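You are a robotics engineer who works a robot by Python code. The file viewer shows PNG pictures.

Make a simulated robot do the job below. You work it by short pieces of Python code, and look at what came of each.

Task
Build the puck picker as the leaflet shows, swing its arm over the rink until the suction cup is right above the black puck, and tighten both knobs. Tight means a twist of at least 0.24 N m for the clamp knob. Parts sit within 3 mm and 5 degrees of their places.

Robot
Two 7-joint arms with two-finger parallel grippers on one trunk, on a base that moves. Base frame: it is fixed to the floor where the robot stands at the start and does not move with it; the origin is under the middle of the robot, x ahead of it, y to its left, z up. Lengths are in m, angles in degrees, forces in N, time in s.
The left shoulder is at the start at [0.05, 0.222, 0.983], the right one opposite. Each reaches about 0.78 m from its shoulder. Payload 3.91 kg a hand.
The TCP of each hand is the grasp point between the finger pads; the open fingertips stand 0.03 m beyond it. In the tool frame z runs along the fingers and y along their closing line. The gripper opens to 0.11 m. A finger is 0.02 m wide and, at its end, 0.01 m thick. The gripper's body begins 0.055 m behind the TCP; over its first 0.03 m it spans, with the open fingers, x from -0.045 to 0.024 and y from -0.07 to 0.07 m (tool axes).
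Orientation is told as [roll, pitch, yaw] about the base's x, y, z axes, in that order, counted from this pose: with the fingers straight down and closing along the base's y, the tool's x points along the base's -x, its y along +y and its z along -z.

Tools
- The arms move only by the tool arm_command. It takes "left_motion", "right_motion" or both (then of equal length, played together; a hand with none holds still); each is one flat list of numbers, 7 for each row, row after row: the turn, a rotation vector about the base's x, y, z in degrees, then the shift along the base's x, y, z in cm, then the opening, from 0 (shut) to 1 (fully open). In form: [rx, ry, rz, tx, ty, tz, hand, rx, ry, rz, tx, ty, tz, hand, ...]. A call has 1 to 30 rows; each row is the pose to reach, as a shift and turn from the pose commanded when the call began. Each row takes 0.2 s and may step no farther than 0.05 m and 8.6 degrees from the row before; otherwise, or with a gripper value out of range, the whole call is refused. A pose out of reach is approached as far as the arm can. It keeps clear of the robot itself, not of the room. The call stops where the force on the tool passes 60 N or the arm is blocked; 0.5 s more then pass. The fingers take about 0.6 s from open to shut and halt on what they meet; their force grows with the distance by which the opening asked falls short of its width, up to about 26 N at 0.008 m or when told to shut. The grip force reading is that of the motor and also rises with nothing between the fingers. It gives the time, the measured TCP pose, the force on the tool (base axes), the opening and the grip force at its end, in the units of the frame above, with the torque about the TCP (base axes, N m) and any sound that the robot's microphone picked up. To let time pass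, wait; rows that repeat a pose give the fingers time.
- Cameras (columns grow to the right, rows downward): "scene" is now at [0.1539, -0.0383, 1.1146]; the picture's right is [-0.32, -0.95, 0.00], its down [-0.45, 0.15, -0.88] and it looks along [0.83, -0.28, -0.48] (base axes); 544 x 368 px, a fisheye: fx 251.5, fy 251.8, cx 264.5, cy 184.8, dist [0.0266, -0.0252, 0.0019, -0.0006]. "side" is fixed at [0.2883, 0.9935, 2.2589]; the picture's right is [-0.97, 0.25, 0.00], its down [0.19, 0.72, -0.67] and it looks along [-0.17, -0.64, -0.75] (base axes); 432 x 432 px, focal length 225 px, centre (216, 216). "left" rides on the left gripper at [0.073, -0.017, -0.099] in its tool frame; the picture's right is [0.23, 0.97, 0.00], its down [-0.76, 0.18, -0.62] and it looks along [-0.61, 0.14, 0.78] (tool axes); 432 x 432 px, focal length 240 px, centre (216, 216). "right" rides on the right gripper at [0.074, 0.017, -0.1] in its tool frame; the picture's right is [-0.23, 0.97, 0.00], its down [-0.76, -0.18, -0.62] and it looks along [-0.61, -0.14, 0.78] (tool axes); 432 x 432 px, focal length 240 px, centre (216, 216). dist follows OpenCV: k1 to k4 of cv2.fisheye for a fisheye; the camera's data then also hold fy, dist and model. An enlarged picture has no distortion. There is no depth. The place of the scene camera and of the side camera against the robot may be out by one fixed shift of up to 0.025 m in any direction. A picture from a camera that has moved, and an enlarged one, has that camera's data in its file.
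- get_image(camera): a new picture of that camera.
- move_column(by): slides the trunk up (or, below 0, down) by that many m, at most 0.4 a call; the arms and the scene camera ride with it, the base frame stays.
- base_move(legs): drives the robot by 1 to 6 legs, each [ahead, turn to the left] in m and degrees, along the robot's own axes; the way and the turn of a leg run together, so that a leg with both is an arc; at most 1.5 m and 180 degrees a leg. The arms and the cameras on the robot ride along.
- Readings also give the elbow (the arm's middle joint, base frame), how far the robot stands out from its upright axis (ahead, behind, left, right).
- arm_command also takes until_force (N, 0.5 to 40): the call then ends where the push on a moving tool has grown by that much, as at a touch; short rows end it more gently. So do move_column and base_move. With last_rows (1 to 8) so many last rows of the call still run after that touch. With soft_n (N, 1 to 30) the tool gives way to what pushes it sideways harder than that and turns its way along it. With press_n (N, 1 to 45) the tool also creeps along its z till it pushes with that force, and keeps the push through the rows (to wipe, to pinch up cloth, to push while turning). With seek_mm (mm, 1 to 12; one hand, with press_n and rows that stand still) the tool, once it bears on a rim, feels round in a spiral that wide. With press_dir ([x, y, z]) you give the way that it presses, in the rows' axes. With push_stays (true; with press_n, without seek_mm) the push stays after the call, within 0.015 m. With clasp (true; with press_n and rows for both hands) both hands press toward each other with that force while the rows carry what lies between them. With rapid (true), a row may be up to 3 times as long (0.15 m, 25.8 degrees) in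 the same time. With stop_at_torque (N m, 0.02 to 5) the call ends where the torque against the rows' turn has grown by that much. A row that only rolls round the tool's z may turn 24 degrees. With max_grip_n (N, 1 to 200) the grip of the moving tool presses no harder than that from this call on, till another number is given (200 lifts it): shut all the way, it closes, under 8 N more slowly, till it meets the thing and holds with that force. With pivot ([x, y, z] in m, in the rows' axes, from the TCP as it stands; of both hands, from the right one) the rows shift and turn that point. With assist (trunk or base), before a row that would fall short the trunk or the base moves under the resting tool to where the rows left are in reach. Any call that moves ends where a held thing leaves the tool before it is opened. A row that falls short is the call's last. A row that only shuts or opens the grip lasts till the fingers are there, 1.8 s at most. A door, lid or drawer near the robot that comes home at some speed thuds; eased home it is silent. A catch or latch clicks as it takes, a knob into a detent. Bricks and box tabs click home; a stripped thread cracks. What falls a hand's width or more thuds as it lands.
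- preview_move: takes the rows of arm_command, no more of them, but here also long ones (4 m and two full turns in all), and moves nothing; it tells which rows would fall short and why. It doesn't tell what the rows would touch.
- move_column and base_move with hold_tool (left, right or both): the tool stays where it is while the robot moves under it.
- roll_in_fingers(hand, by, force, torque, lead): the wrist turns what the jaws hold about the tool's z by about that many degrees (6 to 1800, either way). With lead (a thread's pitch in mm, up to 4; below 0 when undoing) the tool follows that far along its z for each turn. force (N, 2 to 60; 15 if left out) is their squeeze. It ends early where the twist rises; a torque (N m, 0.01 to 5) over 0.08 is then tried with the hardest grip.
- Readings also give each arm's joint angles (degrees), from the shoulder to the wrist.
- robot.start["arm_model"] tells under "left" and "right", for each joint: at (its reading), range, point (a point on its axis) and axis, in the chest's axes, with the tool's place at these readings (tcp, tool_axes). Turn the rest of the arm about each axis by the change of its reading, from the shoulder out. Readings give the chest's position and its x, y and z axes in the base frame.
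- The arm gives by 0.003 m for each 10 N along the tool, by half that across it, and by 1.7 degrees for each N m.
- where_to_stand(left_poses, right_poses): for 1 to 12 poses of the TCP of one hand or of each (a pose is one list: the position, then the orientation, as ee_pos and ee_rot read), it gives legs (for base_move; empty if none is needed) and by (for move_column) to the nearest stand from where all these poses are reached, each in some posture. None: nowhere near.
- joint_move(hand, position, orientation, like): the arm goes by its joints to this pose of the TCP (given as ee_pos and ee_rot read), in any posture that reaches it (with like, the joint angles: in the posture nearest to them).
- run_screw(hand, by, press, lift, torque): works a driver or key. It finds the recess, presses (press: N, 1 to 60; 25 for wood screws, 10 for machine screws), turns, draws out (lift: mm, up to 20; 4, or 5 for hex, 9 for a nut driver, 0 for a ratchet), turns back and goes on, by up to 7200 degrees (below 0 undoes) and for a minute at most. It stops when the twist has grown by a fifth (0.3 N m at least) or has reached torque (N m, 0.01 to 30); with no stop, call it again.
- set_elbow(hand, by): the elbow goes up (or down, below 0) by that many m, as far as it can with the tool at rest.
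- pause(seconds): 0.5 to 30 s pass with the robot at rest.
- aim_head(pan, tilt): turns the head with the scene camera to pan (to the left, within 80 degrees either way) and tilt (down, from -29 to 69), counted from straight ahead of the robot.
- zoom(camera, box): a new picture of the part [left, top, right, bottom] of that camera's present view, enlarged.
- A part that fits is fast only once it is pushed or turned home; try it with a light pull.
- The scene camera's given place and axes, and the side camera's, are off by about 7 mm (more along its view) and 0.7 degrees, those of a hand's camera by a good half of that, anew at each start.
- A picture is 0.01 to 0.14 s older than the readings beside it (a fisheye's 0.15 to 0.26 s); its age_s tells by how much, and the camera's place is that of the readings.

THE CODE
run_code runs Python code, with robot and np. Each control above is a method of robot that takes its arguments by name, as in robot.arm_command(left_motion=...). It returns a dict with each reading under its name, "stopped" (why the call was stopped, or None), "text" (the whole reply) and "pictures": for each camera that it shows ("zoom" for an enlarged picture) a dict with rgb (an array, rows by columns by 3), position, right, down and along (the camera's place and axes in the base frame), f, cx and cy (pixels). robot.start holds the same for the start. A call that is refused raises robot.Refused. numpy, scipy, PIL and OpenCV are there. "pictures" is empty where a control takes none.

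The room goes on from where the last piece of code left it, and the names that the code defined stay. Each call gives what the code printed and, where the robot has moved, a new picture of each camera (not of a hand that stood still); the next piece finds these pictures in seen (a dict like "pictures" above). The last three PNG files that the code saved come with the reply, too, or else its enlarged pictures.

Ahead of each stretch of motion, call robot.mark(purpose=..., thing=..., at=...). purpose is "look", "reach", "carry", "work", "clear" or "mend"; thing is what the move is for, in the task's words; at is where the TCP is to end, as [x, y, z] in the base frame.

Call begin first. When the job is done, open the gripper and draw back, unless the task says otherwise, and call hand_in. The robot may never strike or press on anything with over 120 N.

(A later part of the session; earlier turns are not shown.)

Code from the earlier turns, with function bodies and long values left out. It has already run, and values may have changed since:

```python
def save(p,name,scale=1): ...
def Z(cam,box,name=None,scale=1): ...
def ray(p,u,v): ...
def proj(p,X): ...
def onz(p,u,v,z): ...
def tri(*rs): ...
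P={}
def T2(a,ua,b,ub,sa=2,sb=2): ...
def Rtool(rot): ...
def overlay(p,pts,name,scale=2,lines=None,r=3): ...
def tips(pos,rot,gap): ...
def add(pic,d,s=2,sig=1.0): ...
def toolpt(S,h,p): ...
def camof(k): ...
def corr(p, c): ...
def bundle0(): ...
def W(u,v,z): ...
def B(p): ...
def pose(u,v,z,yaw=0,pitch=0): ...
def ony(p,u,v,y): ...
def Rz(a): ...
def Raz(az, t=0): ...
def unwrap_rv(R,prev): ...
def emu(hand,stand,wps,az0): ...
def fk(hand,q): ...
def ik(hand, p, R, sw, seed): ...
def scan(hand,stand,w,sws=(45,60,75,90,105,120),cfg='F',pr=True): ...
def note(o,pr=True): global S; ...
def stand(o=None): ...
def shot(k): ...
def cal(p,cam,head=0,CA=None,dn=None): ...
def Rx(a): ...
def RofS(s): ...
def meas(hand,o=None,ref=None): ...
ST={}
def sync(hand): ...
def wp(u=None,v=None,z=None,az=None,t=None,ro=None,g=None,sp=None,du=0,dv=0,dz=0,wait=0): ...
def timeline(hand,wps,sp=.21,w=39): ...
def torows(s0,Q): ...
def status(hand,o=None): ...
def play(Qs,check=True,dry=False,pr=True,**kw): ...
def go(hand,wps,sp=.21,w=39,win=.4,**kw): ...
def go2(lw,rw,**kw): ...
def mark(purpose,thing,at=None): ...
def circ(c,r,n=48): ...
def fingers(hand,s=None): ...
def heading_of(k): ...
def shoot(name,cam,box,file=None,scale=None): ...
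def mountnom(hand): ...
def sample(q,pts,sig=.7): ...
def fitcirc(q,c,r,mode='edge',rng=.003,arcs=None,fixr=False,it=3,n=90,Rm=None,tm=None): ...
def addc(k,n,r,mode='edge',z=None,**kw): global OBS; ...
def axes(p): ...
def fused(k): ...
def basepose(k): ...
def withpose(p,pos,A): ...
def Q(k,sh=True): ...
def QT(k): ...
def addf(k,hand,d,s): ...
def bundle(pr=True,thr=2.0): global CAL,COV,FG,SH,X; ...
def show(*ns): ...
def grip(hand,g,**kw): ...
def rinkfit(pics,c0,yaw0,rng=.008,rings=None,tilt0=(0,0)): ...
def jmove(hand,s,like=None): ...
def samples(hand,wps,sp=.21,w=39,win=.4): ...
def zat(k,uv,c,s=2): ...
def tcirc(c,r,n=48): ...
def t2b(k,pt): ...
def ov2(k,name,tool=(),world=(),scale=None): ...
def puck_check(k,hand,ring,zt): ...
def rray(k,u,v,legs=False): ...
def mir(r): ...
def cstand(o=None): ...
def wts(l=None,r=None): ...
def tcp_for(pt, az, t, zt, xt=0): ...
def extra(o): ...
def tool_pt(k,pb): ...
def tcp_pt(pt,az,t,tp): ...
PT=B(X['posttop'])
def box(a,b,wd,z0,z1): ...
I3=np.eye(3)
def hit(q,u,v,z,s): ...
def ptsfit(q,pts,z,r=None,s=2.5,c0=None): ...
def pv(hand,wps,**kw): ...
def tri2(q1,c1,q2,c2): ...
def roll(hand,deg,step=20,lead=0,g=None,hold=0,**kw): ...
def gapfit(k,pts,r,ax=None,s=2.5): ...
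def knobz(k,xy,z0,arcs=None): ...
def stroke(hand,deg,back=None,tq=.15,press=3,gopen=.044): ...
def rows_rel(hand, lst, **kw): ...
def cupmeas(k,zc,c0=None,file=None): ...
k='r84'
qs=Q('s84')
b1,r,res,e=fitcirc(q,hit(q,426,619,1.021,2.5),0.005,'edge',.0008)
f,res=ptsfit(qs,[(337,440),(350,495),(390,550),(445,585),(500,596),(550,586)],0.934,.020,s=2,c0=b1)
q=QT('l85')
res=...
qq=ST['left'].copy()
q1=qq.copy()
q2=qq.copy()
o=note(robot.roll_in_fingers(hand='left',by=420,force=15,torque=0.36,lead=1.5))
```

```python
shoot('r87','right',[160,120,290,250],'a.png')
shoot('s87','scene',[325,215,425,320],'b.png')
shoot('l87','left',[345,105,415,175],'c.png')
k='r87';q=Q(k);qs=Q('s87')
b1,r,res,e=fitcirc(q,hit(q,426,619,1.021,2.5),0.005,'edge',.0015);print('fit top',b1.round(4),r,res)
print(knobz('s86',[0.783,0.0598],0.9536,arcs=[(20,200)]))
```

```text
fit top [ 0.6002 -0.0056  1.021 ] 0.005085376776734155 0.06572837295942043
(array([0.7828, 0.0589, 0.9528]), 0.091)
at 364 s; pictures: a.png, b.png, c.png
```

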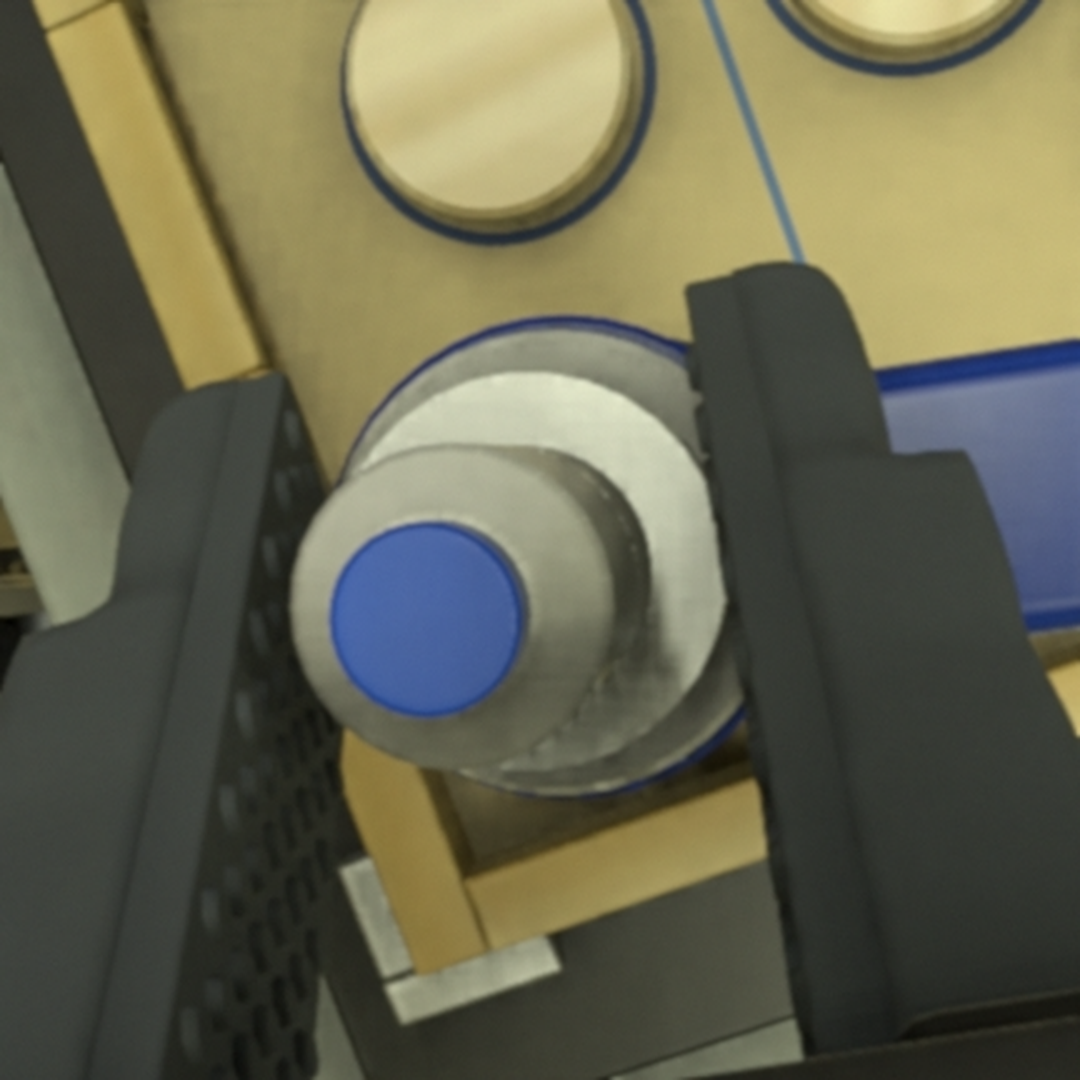

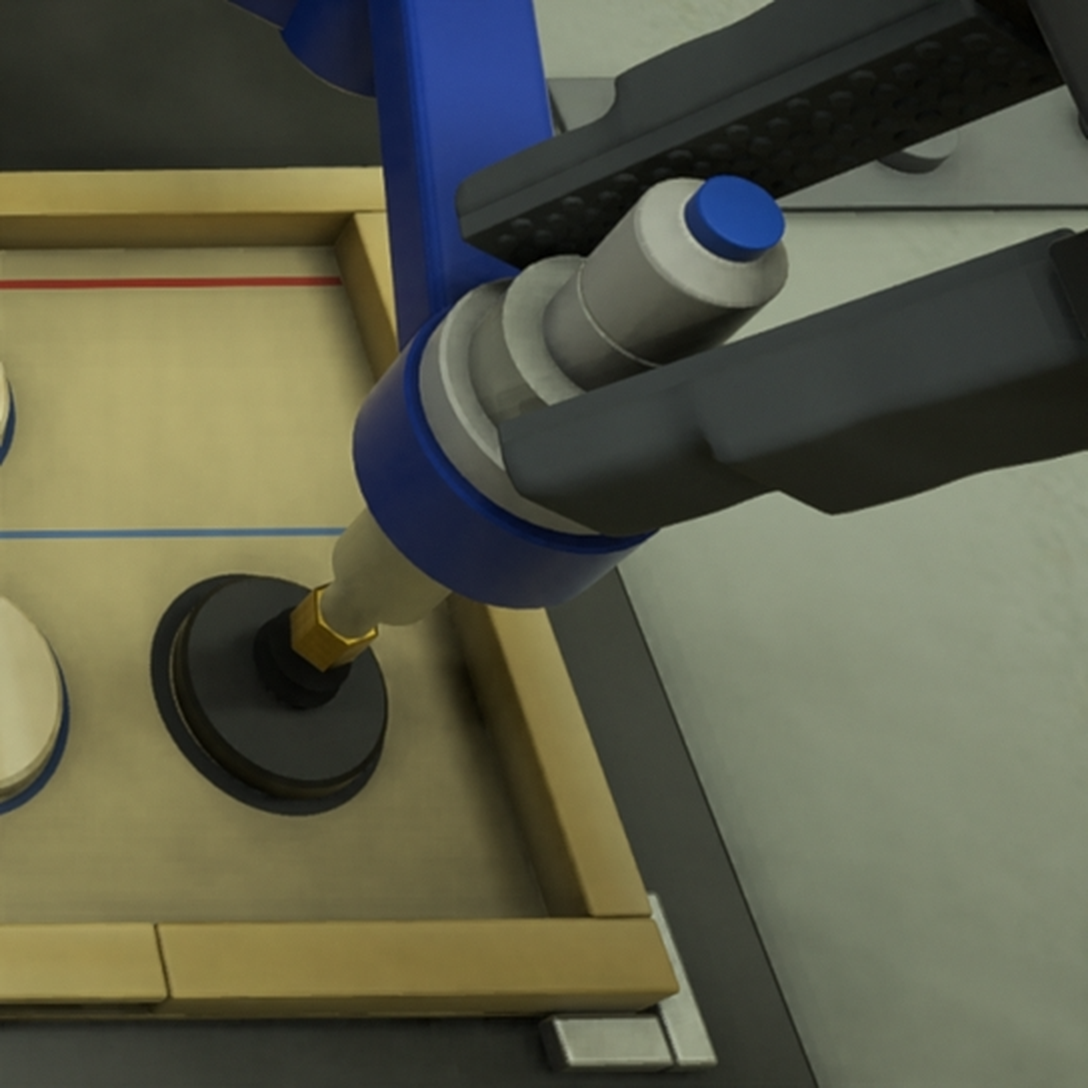

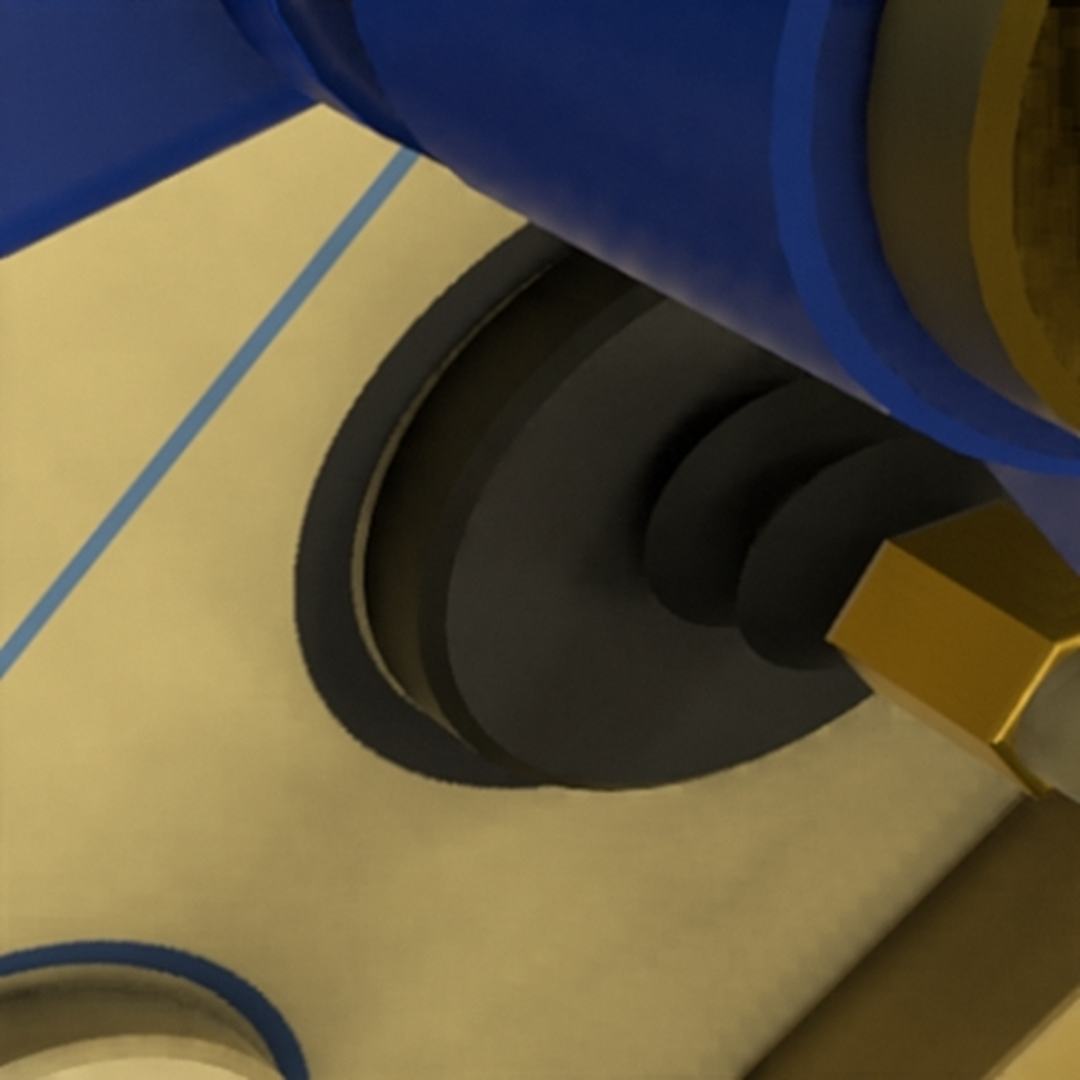

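```python
hd=np.array([0.601,-0.0065])
def hold_pose(az,t,hd,zc=0.9715,dh=0.002):
    a=np.radians(az);tt=np.radians(t)
    hc=0.029*np.sin(tt)-0.009*np.cos(tt);vc=0.029*np.cos(tt)+0.009*np.sin(tt)
    return np.r_[hd-(hc+dh)*np.array([np.cos(a),np.sin(a)]),zc+vc]
for az,t in [(-75,50),(-90,50),(-90,65),(-80,35),(-100,45)]:
    gp=hold_pose(az,t,hd);pre=gp-Raz(az,t)[:,2]*.06
    print(az,t,gp.round(3),pre.round(3))
    pv('left',[wp(z=1.03),wp(0.70,0.13,1.05,az,t*.6),wp(*pre,az,t)])
    scan('left',cstand(),(*gp,az,t),sws=(75,90,105))
print(B(Q('s87')['position']))
```

```text
-75 50 [0.596 0.011 0.997] [0.584 0.056 1.036]
11 left hand would fall short: row 9, 10, 11 (row 9: joint 4 at its end (1 is at the shoulder); short by 0.029 m and 4.0 degrees; no clear posture reaches the last pose from here; it does with the base -0.1 m ahead and 0.0 to the left; it does with the tool turned by [11.0, 6.0, -8.0] degrees about the base axes; with assist the robot looks for a place from which the rows are in reach)
left [np.float64(0.5962299131409299), np.float64(0.011302206514566121), np.float64(0.9970352406689805), -75, 50] robot xyz [ 0.284 -0.056 -0.106]
   75 [  77.   21.  -76.  144. -134.   82.   62.] margin 0.0 J 4 elbow [0.76 0.34 1.04]
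   90 [  92.   24.  -87.  144. -133.   72.   72.] margin 0.0 J 4 elbow [0.77 0.35 1.11]
   105 [ 107.   23.  -98.  144. -133.   61.   83.] margin 0.0 J 4 elbow [0.75 0.35 1.18]
-90 50 [0.601 0.012 0.997] [0.601 0.058 1.036]
11 left hand would fall short: row 10, 11 (row 10: joint 4 at its end (1 is at the shoulder); short by 0.01 m and 2.0 degrees; the last pose is in reach with the trunk moved by -0.05 m; with assist the robot looks for a place from which the rows are in reach)
left [np.float64(0.601), np.float64(0.011930200363271512), np.float64(0.9970352406689805), -90, 50] robot xyz [ 0.289 -0.054 -0.106]
   75 [  76.   30.  -73.  140. -122.   66.   41.] margin 4.0 J 4 elbow [0.76 0.39 1.04]
   90 [  92.   32.  -87.  140. -122.   54.   49.] margin 4.0 J 4 elbow [0.76 0.4  1.11]
   105 [ 108.   31. -101.  140. -124.   42.   60.] margin 4.0 J 4 elbow [0.75 0.4  1.18]
-90 65 [0.601 0.018 0.992] [0.601 0.072 1.017]
12 left hand would fall short: row 10, 11, 12 (row 10: joint 4 at its end (1 is at the shoulder); short by 0.03 m and 7.0 degrees; the last pose is in reach with the trunk moved by -0.15 m; with assist the robot looks for a place from which the rows are in reach)
left [np.float64(0.601), np.float64(0.017979361468396557), np.float64(0.9919126996738101), -90, 65] robot xyz [ 0.287 -0.048 -0.111]
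   75 [  68.   39.  -79.  146. -143.   49.   45.] margin -2.0 J 4 elbow [0.74 0.44 1.02]
   90 [  86.   39.  -95.  146. -151.   41.   62.] margin -2.0 J 4 elbow [0.75 0.44 1.09]
   105 [ 104.   36. -111.  146. -164.   36.   84.] margin -2.0 J 4 elbow [0.75 0.42 1.16]
-80 35 [0.599 0.005 1.   ] [0.593 0.038 1.05 ]
10 every row is in reach
left [np.float64(0.599044487397346), np.float64(0.004590263071465106), np.float64(1.00041759721154), -80, 35] robot xyz [ 0.289 -0.062 -0.102]
   75 [  81.   16.  -71.  133. -113.   87.   52.] margin 11.0 J 4 elbow [0.76 0.32 1.07]
   90 [  95.   20.  -81.  133. -108.   74.   57.] margin 11.0 J 4 elbow [0.76 0.33 1.13]
   105 [ 110.   20.  -93.  133. -104.   60.   61.] margin 11.0 J 4 elbow [0.75 0.34 1.2 ]
-100 45 [0.604 0.009 0.998] [0.611 0.051 1.041]
11 every row is in reach
left [np.float64(0.6038030524347133), np.float64(0.009396900312424794), np.float64(0.9983700576850888), -100, 45] robot xyz [ 0.292 -0.055 -0.104]
   75 [  78.   29.  -72.  134. -107.   65.   24.] margin 10.0 J 4 elbow [0.76 0.39 1.05]
   90 [  93.   32.  -86.  134. -104.   51.   28.] margin 10.0 J 4 elbow [0.76 0.4  1.12]
   105 [ 109.   31. -101.  134. -101.   37.   33.] margin 10.0 J 4 elbow [0.75 0.4  1.19]
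[0.4845 0.1425 1.2291]
at 364 s; pictures: scene, side
```

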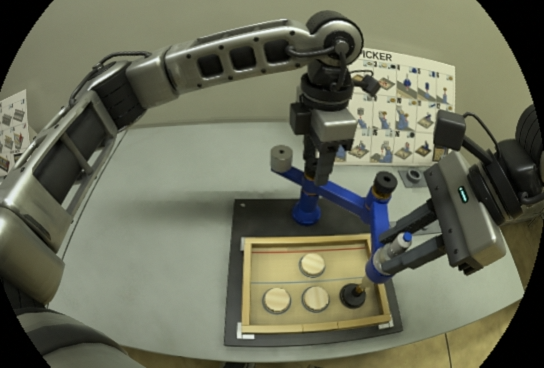

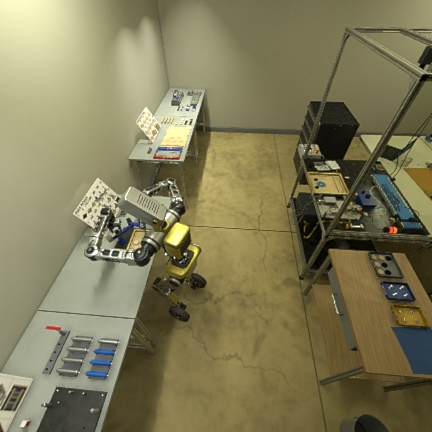

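```python
shoot('s88','scene',[355,160,415,230],'a.png')
shoot('r88','right',[352,120,432,200],'b.png')
shoot('s88w','scene',[290,150,420,320],'c.png')
```

```text
at 364 s; pictures: a.png, b.png, c.png
```

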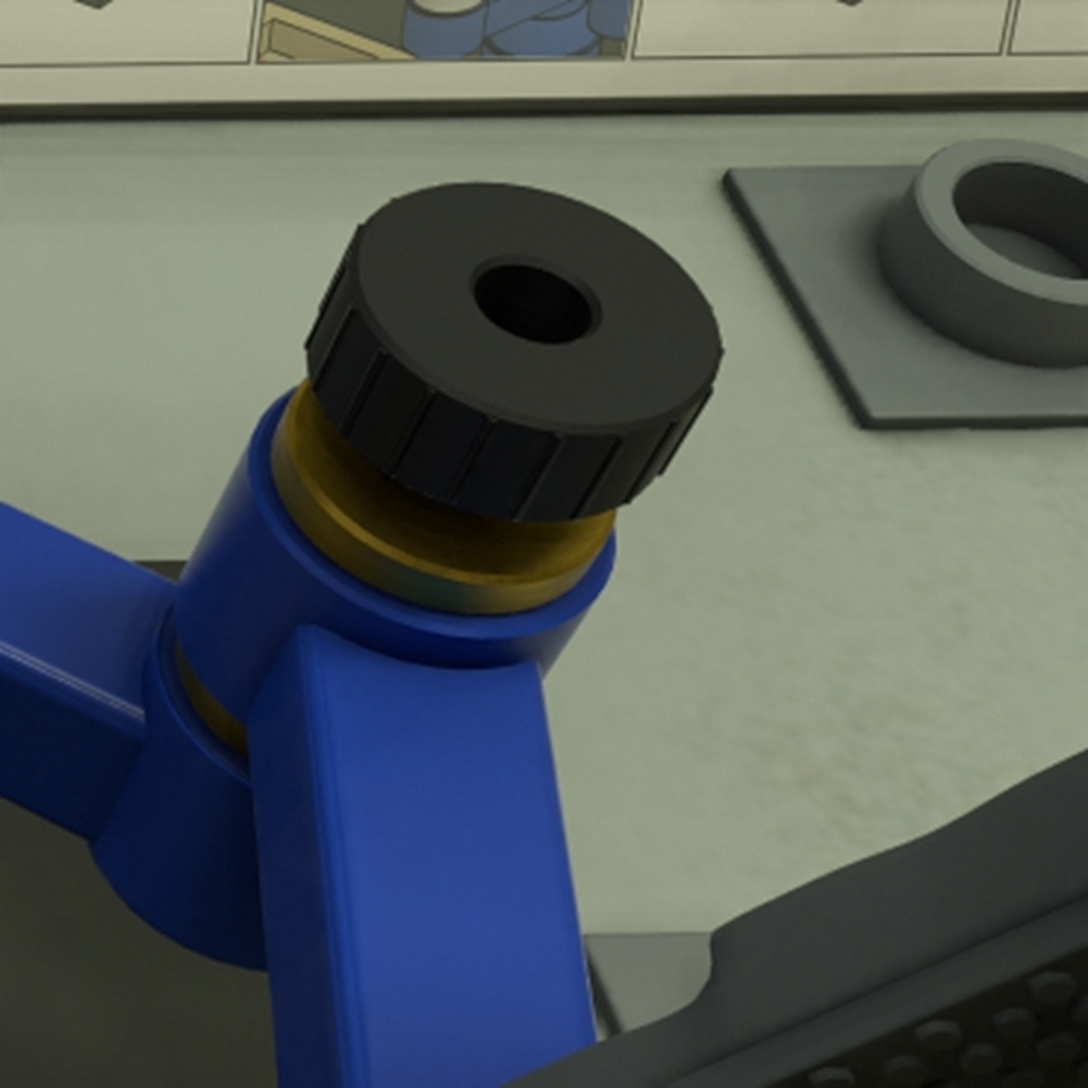

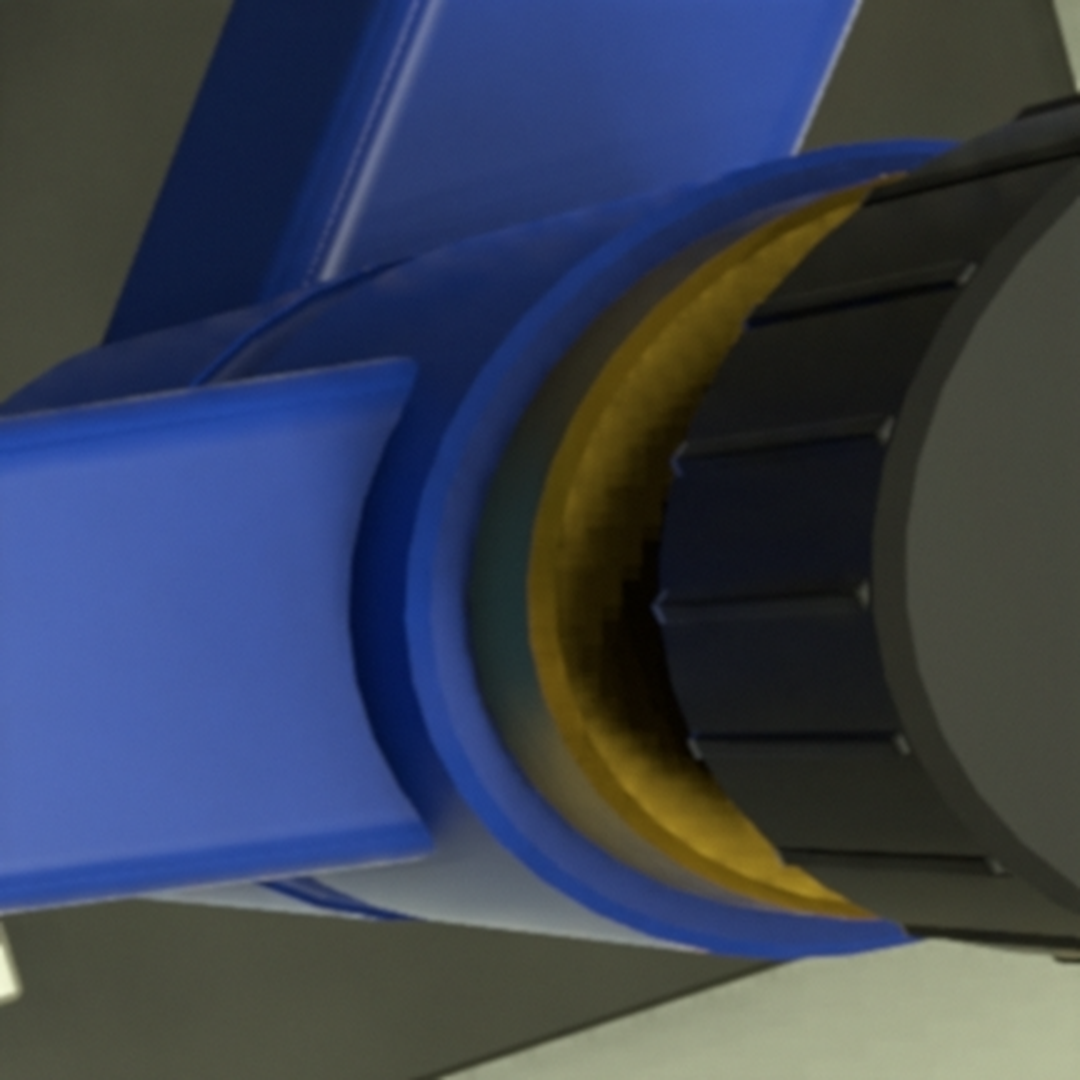

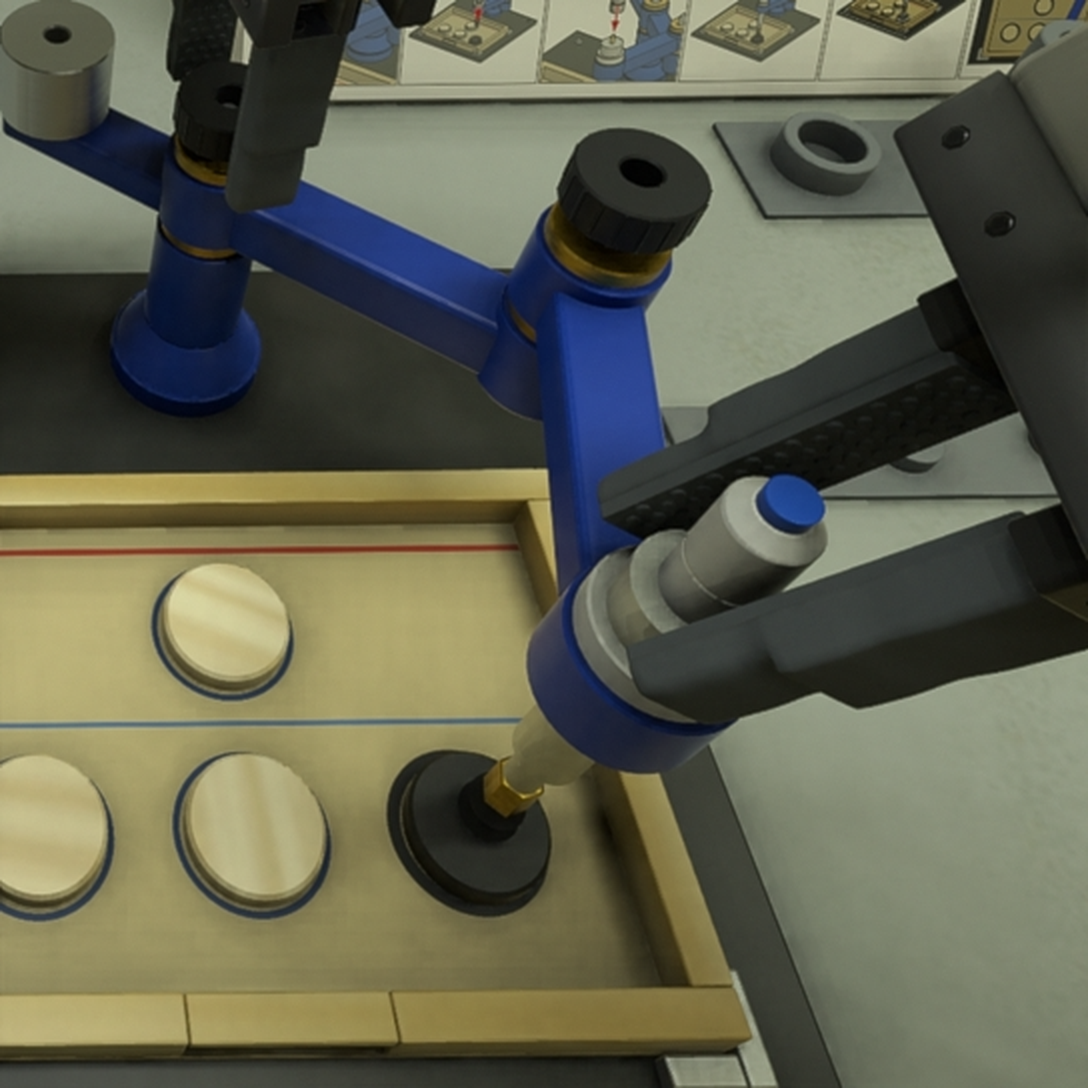

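```python
import inspect
print(ST)
o=robot.get_image(camera='scene')
from PIL import Image
Image.fromarray(o['pictures']['scene']['rgb']).resize((1088,736),Image.LANCZOS).save('sc.png')
```

```text
{'left': array([  0.7832,   0.0598,   0.9669, -79.4   ,   0.4   ,  -0.1   ,   0.051 ]), 'right': array([ 0.5998, -0.0119,  1.002 , 80.    , 30.    ,  0.    ,  0.    ])}
at 364 s; pictures: sc.png
```

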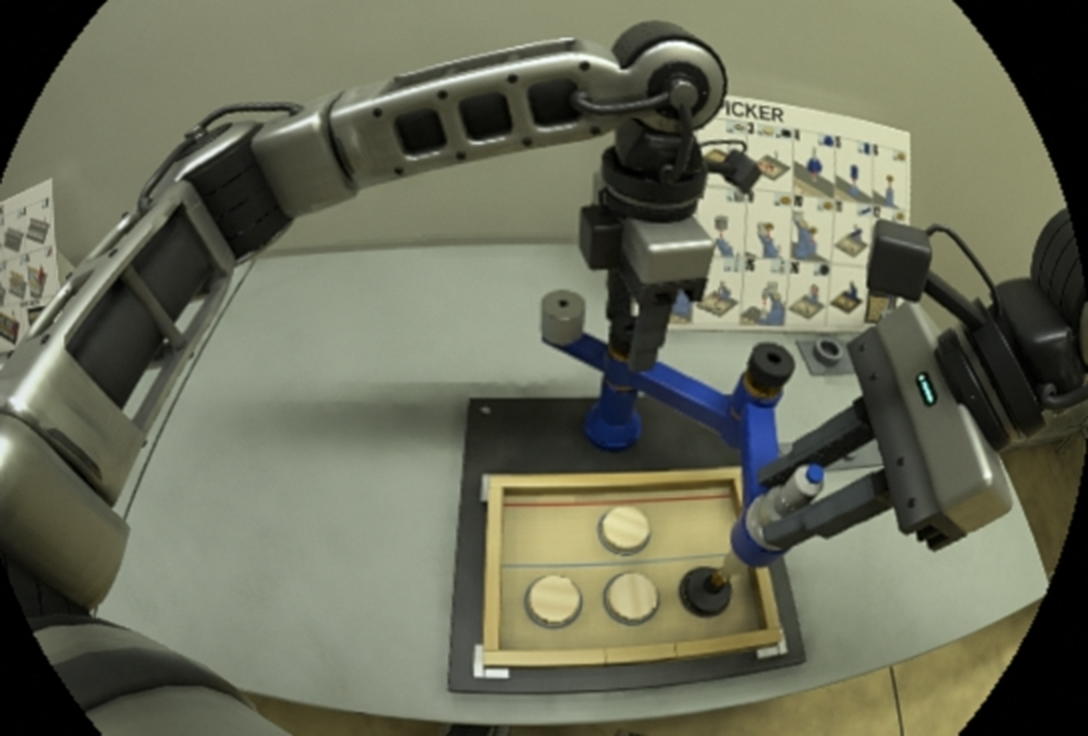

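```python
shoot('s90','scene',[355,160,415,230],file='a.png')
shoot('s91','scene',[330,272,376,318])
p,c=cupmeas('s91',0.8305,file='b.png')
q=Q('s90')
for z in (0.985,0.986,0.987,0.988):
    c0=hit(P['s88'],536,300,z,2)
    cc,r,res,e=fitcirc(q,[c0[0],c0[1],z],0.006,'up',.002)
    print(z,c0.round(4),cc.round(4),round(r,4),round(res,3),'post',np.linalg.norm(cc[:2]-[0.7834,0.0603]).round(4),'puck',np.linalg.norm(cc[:2]-p[:2]).round(4))
shoot('r90','right',[0,0,432,432],file='c.png')
```

```text
puck [ 0.6044 -0.0047  0.8264] 0.0193 0.012
cup [ 0.6053 -0.0059  0.8305] 0.205 offset mm [ 0.8 -1.2]
0.985 [ 0.6938 -0.0139  0.985 ] [ 0.6934 -0.0127  0.985 ] 0.0055 0.532 post 0.1159 puck 0.0893
0.986 [ 0.6929 -0.0132  0.986 ] [ 0.6924 -0.0114  0.986 ] 0.0064 0.451 post 0.1159 puck 0.0882
0.987 [ 0.6919 -0.0124  0.987 ] [ 0.6915 -0.0108  0.987 ] 0.0065 0.526 post 0.1162 puck 0.0873
0.988 [ 0.6909 -0.0117  0.988 ] [ 0.6906 -0.0099  0.988 ] 0.0062 0.418 post 0.1163 puck 0.0863
at 364 s; pictures: a.png, b.png, c.png
```

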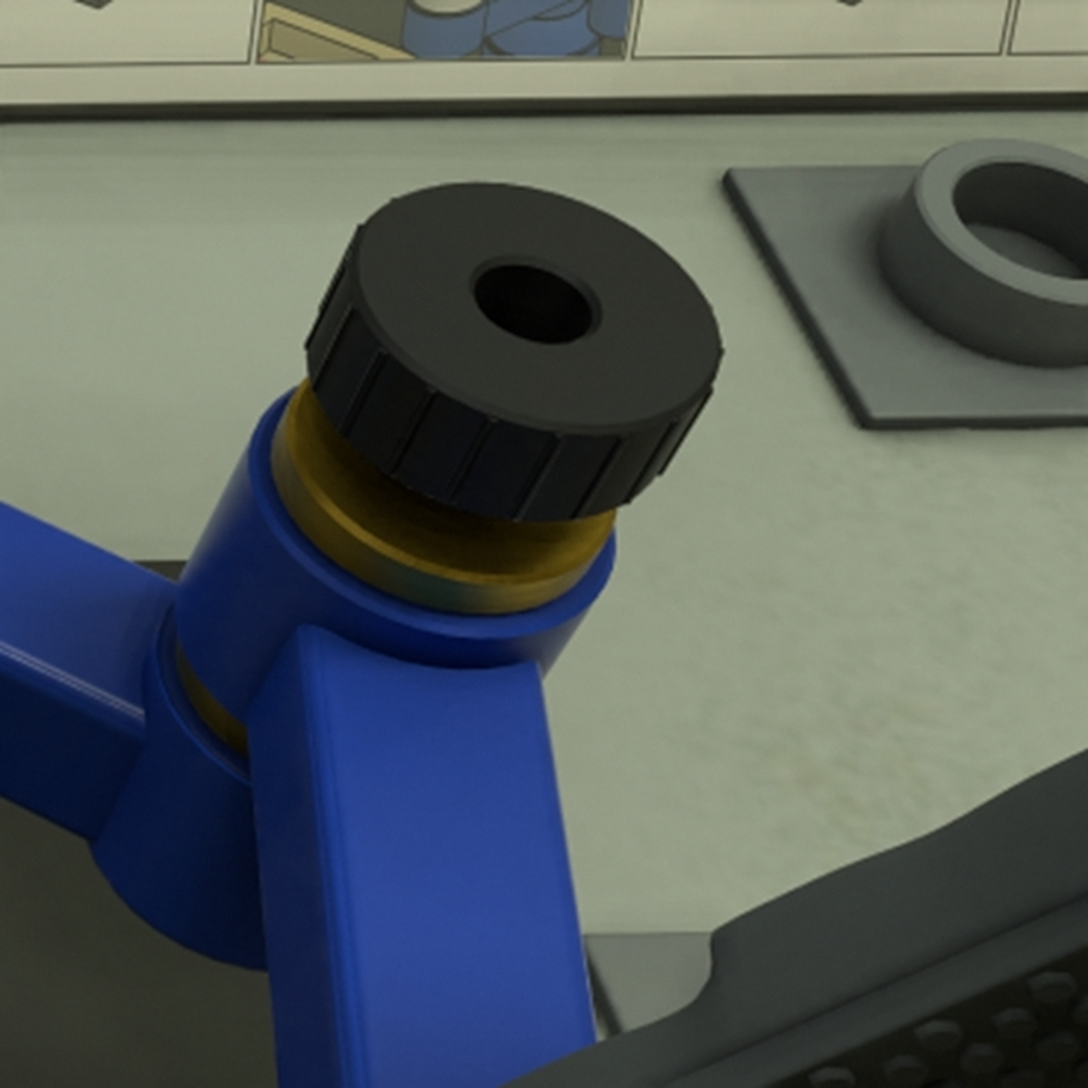

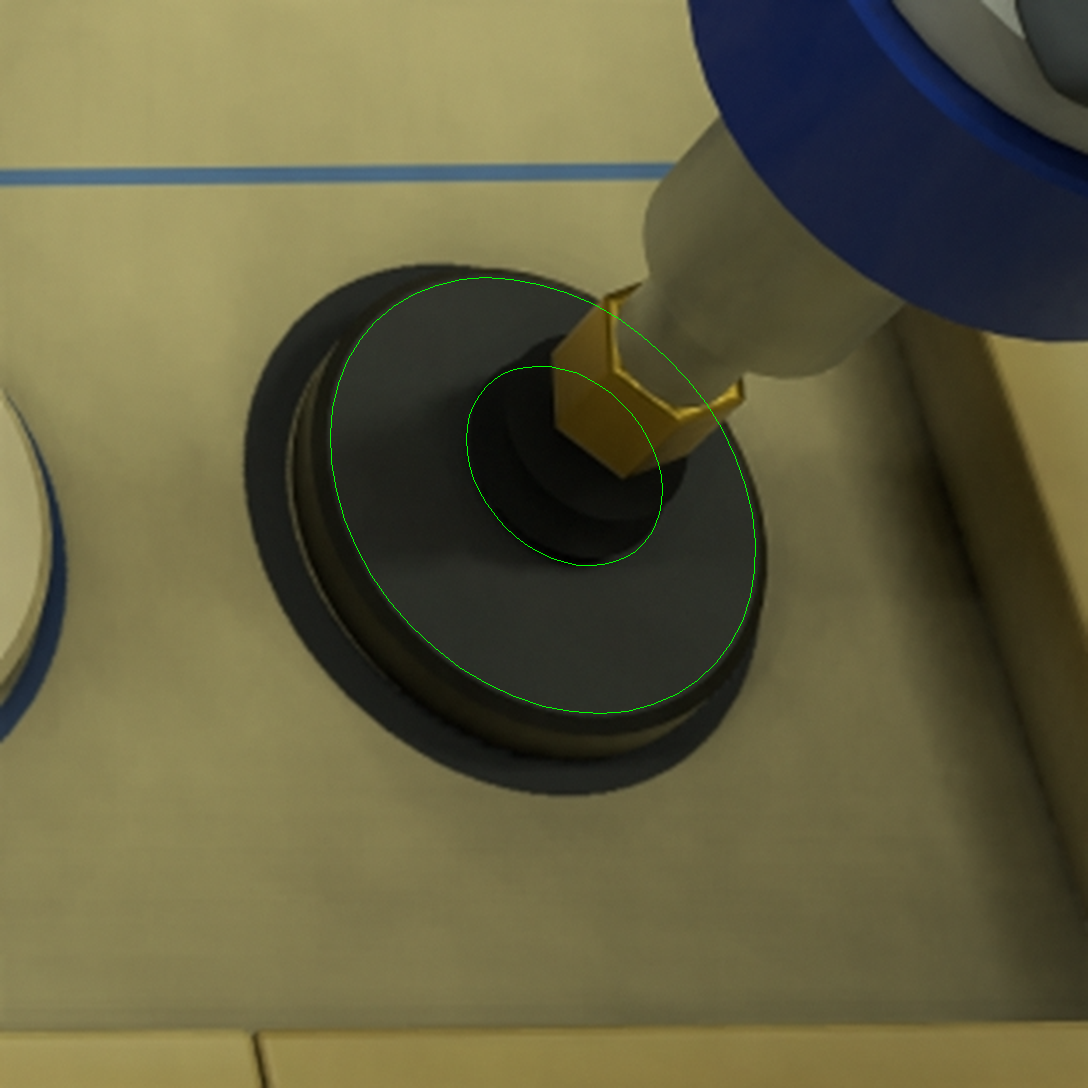

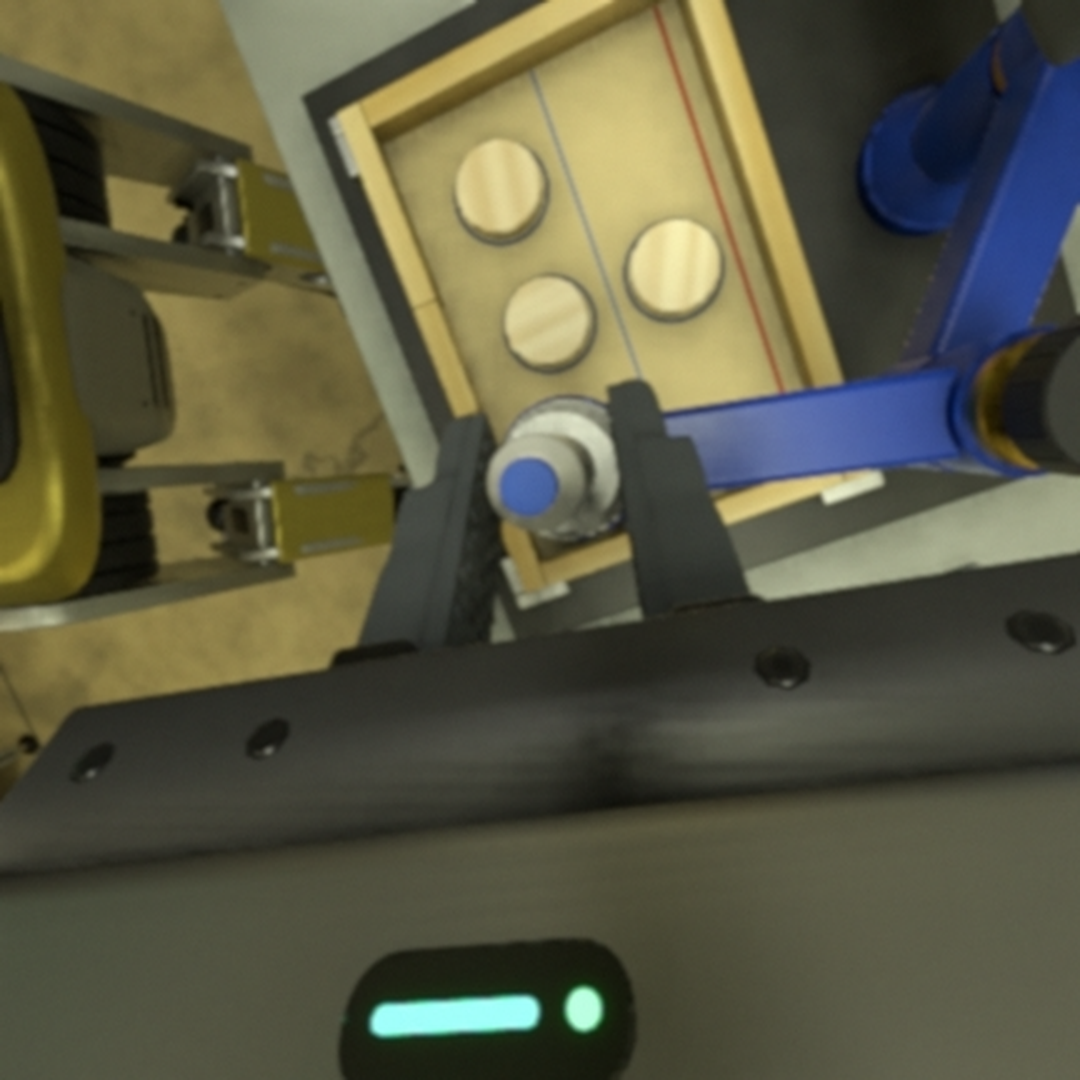

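```python
q=Q('s90');print(q['rgb'].shape,B(q['position']),B(P['s90']['position']))
for z in (0.985,0.986,0.987,0.988):
    c0=hit(q,536,300,z,2)
    cc,r,res,e=fitcirc(q,[c0[0],c0[1],z],0.006,'up',.002)
    print(z,c0.round(4),cc.round(4),round(r,4),round(res,3),'post',np.linalg.norm(cc[:2]-[0.7834,0.0603]).round(4),'puck',np.linalg.norm(cc[:2]-p[:2]).round(4))
```

```text
(544, 544, 3) [0.4845 0.1425 1.2291] [0.4869 0.1445 1.1977]
0.985 [ 0.7169 -0.0342  0.985 ] [ 0.7164 -0.0337  0.985 ] 0.0054 0.032 post 0.1155 puck 0.1156
0.986 [ 0.716  -0.0335  0.986 ] [ 0.7154 -0.033   0.986 ] 0.0054 0.032 post 0.1154 puck 0.1145
0.987 [ 0.715  -0.0328  0.987 ] [ 0.7145 -0.0323  0.987 ] 0.0053 0.032 post 0.1154 puck 0.1134
0.988 [ 0.7141 -0.032   0.988 ] [ 0.7135 -0.0316  0.988 ] 0.0053 0.033 post 0.1154 puck 0.1123
at 364 s; pictures: none, as the robot has not moved
```

```python
mark('clear','post knob and quill',(0.74,0.25,1.06))
L=samples('left',[wp(dz=0.062),wp(0.74,0.25,1.06,az=-79,t=0,ro=0)],.21,39,.4)
r0=ST['right'].copy()
r1=r0.copy();r1[2]-=0.0008
r2=r0.copy();r2[2]-=0.0015
r3=r2.copy();r3[6]=0.046
Rr=np.array([r1,r2,r2,r3,r3])
print(len(L))
o=play({'left':L,'right':Rr})
shoot('s92','scene',[330,272,376,318])
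p,c=cupmeas('s92',0.829,file='b.png')
shoot('s92w','scene',[320,160,460,300],file='a.png')
```

```text
9
left t 366.3 at [0.7409 0.2521 1.0615] [-78.8   0.3   0.6] err [0.9 2.1 1.5] gap 0.051 gripF 0.1 F [ 0.3  0.4 -0.1] M [ 0.   -0.01  0.  ] 
   q [106.5, 57.4, -77.6, 120.7, -68.6, 107.3, 8.0] elbow [0.707 0.524 1.156] chest z 1.1032
right t 366.3 at [ 0.6005 -0.0113  0.9998] [79.9 29.9  0.1] err [ 0.7  0.6 -0.7] gap 0.0457 gripF 0.1 F [ 0.  -0.6  0.3] M [-0.01  0.02  0.01] 
   q [83.2, 50.7, -67.9, 132.3, -72.8, 76.7, -17.3] elbow [ 0.442 -0.341  1.087] chest z 1.1032
puck [ 0.6044 -0.0047  0.8264] 0.0193 0.018
cup [ 0.6049 -0.0048  0.829 ] 0.149 offset mm [ 0.5 -0.1]
at 366 s; pictures: scene, right, left, side, b.png, a.png
```

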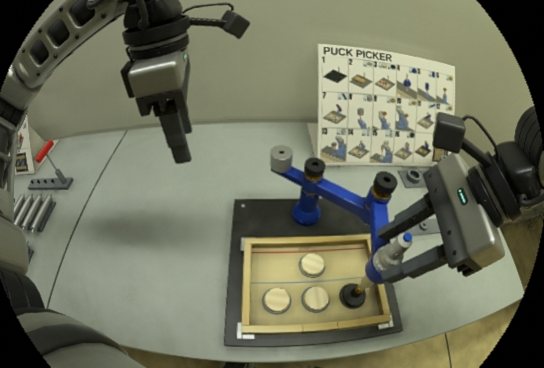

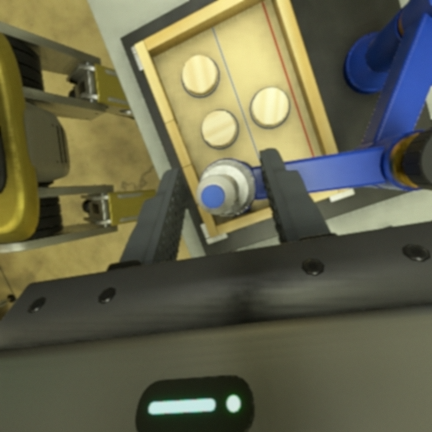

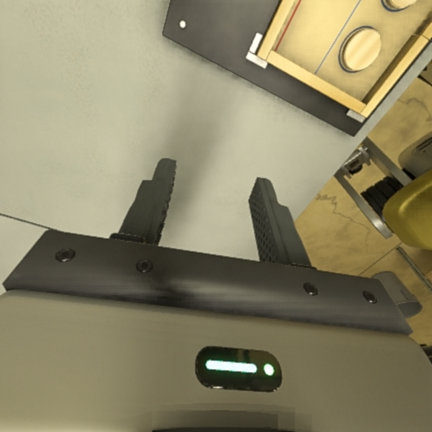

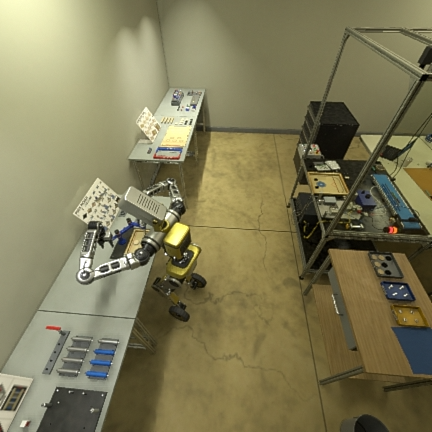

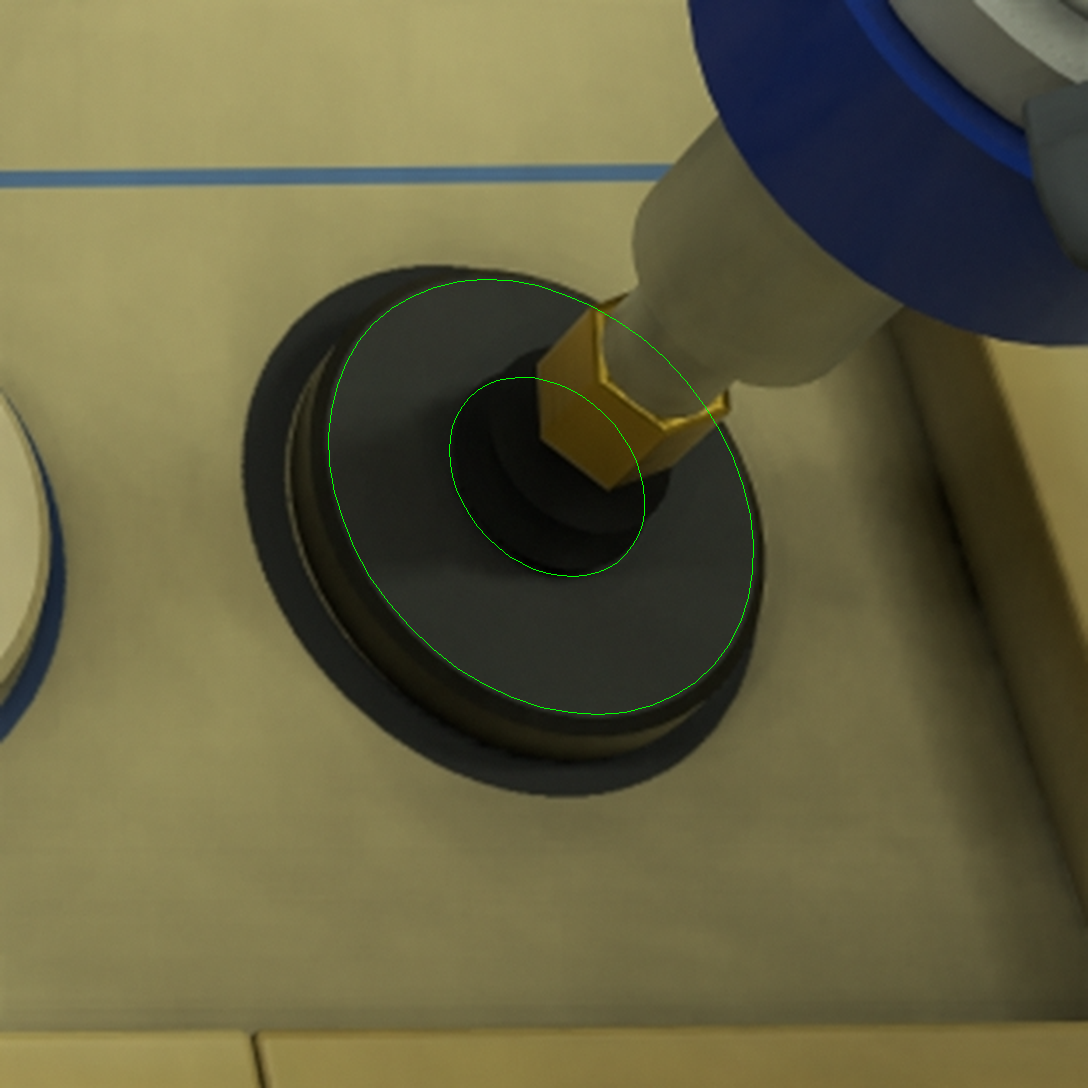

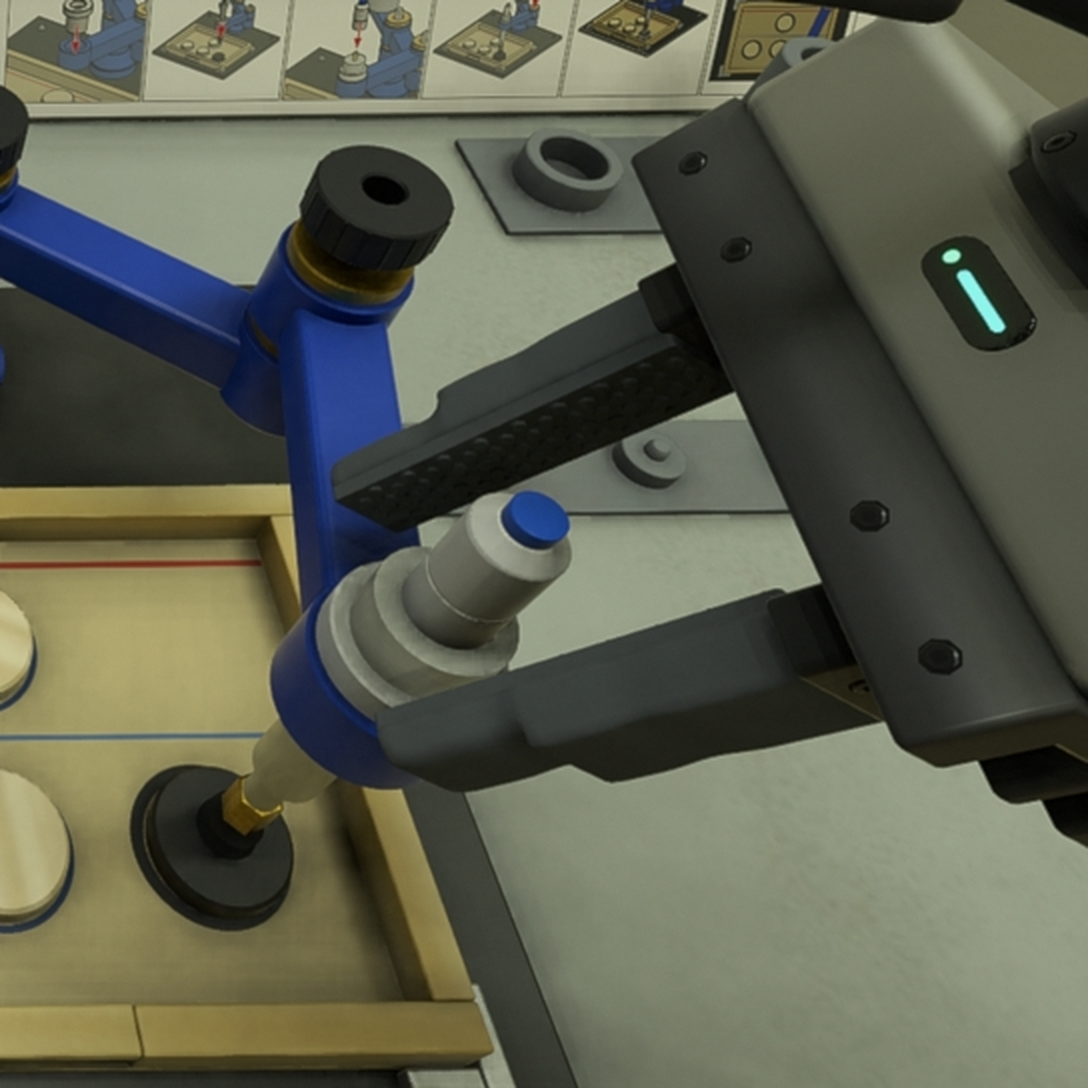

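```python
EK=np.array([0.7150,-0.0328])
mark('reach','elbow knob',(EK[0],EK[1],1.001))
wps=[wp(du=-0.003,dv=-0.033,dz=0.068,t=24,g=0.048),wp(EK[0],EK[1],1.062,az=70,t=0,ro=0,g=0.048),wp(EK[0],EK[1],1.03,sp=.12),wp(EK[0],EK[1],1.001,sp=.06)]
Qs=samples('right',wps)
np.set_printoptions(precision=4,suppress=True,linewidth=160);print(Qs)
o=play({'right':Qs})
shoot('r93','right',[150,100,300,250])
cc,r,res,e=fitcirc(QT('r93'),[0,0,.0145],0.0055,'up',.002,Rm=I3);print('bore in tool',cc,r,res)
ov2('r93','a.png',tool=[circ(cc,r),circ(cc,.017)])
shoot('s93','scene',[330,272,376,318]);p,c=cupmeas('s93',0.829)
shoot('s93w','scene',[350,150,430,230],file='b.png')
```

```text
[[ 0.5994 -0.0169  1.0109 80.     29.0865  0.      0.048 ]
 [ 0.5989 -0.0295  1.037  79.9422 26.6369  0.      0.048 ]
 [ 0.6103 -0.0399  1.0603 78.8886 21.9896  0.      0.048 ]
 [ 0.638  -0.0407  1.0662 76.5188 15.645   0.      0.048 ]
 [ 0.673  -0.0371  1.0643 73.5573  8.5375  0.      0.048 ]
 [ 0.7014 -0.0342  1.0583 71.1536  2.7688  0.      0.048 ]
 [ 0.7142 -0.0329  1.0434 70.0662  0.1589  0.      0.048 ]
 [ 0.715  -0.0328  1.0259 70.      0.      0.      0.048 ]
 [ 0.715  -0.0328  1.0128 70.      0.      0.      0.048 ]
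 [ 0.715  -0.0328  1.0043 70.      0.      0.      0.048 ]
 [ 0.715  -0.0328  1.001  70.      0.      0.      0.048 ]]
right t 368.8 at [ 0.7151 -0.0305  1.0003] [69.8 -0.4  0.1] err [ 0.1  2.3 -0.7] gap 0.048 gripF 0.1 F [-0.2 -0.5 -0.1] M [ 0.02 -0.02 -0.04] 
   q [99.8, 24.8, -85.6, 100.3, -79.6, 97.0, -12.7] elbow [ 0.542 -0.258  1.153] chest z 1.1069
bore in tool [-0.0024 -0.0012  0.0145] 0.006077580168247672 0.041657437944879645
puck [ 0.6044 -0.0047  0.8264] 0.0193 0.015
cup [ 0.6049 -0.0049  0.829 ] 0.15 offset mm [ 0.4 -0.2]
at 369 s; pictures: scene, right, side, a.png, b.png
```

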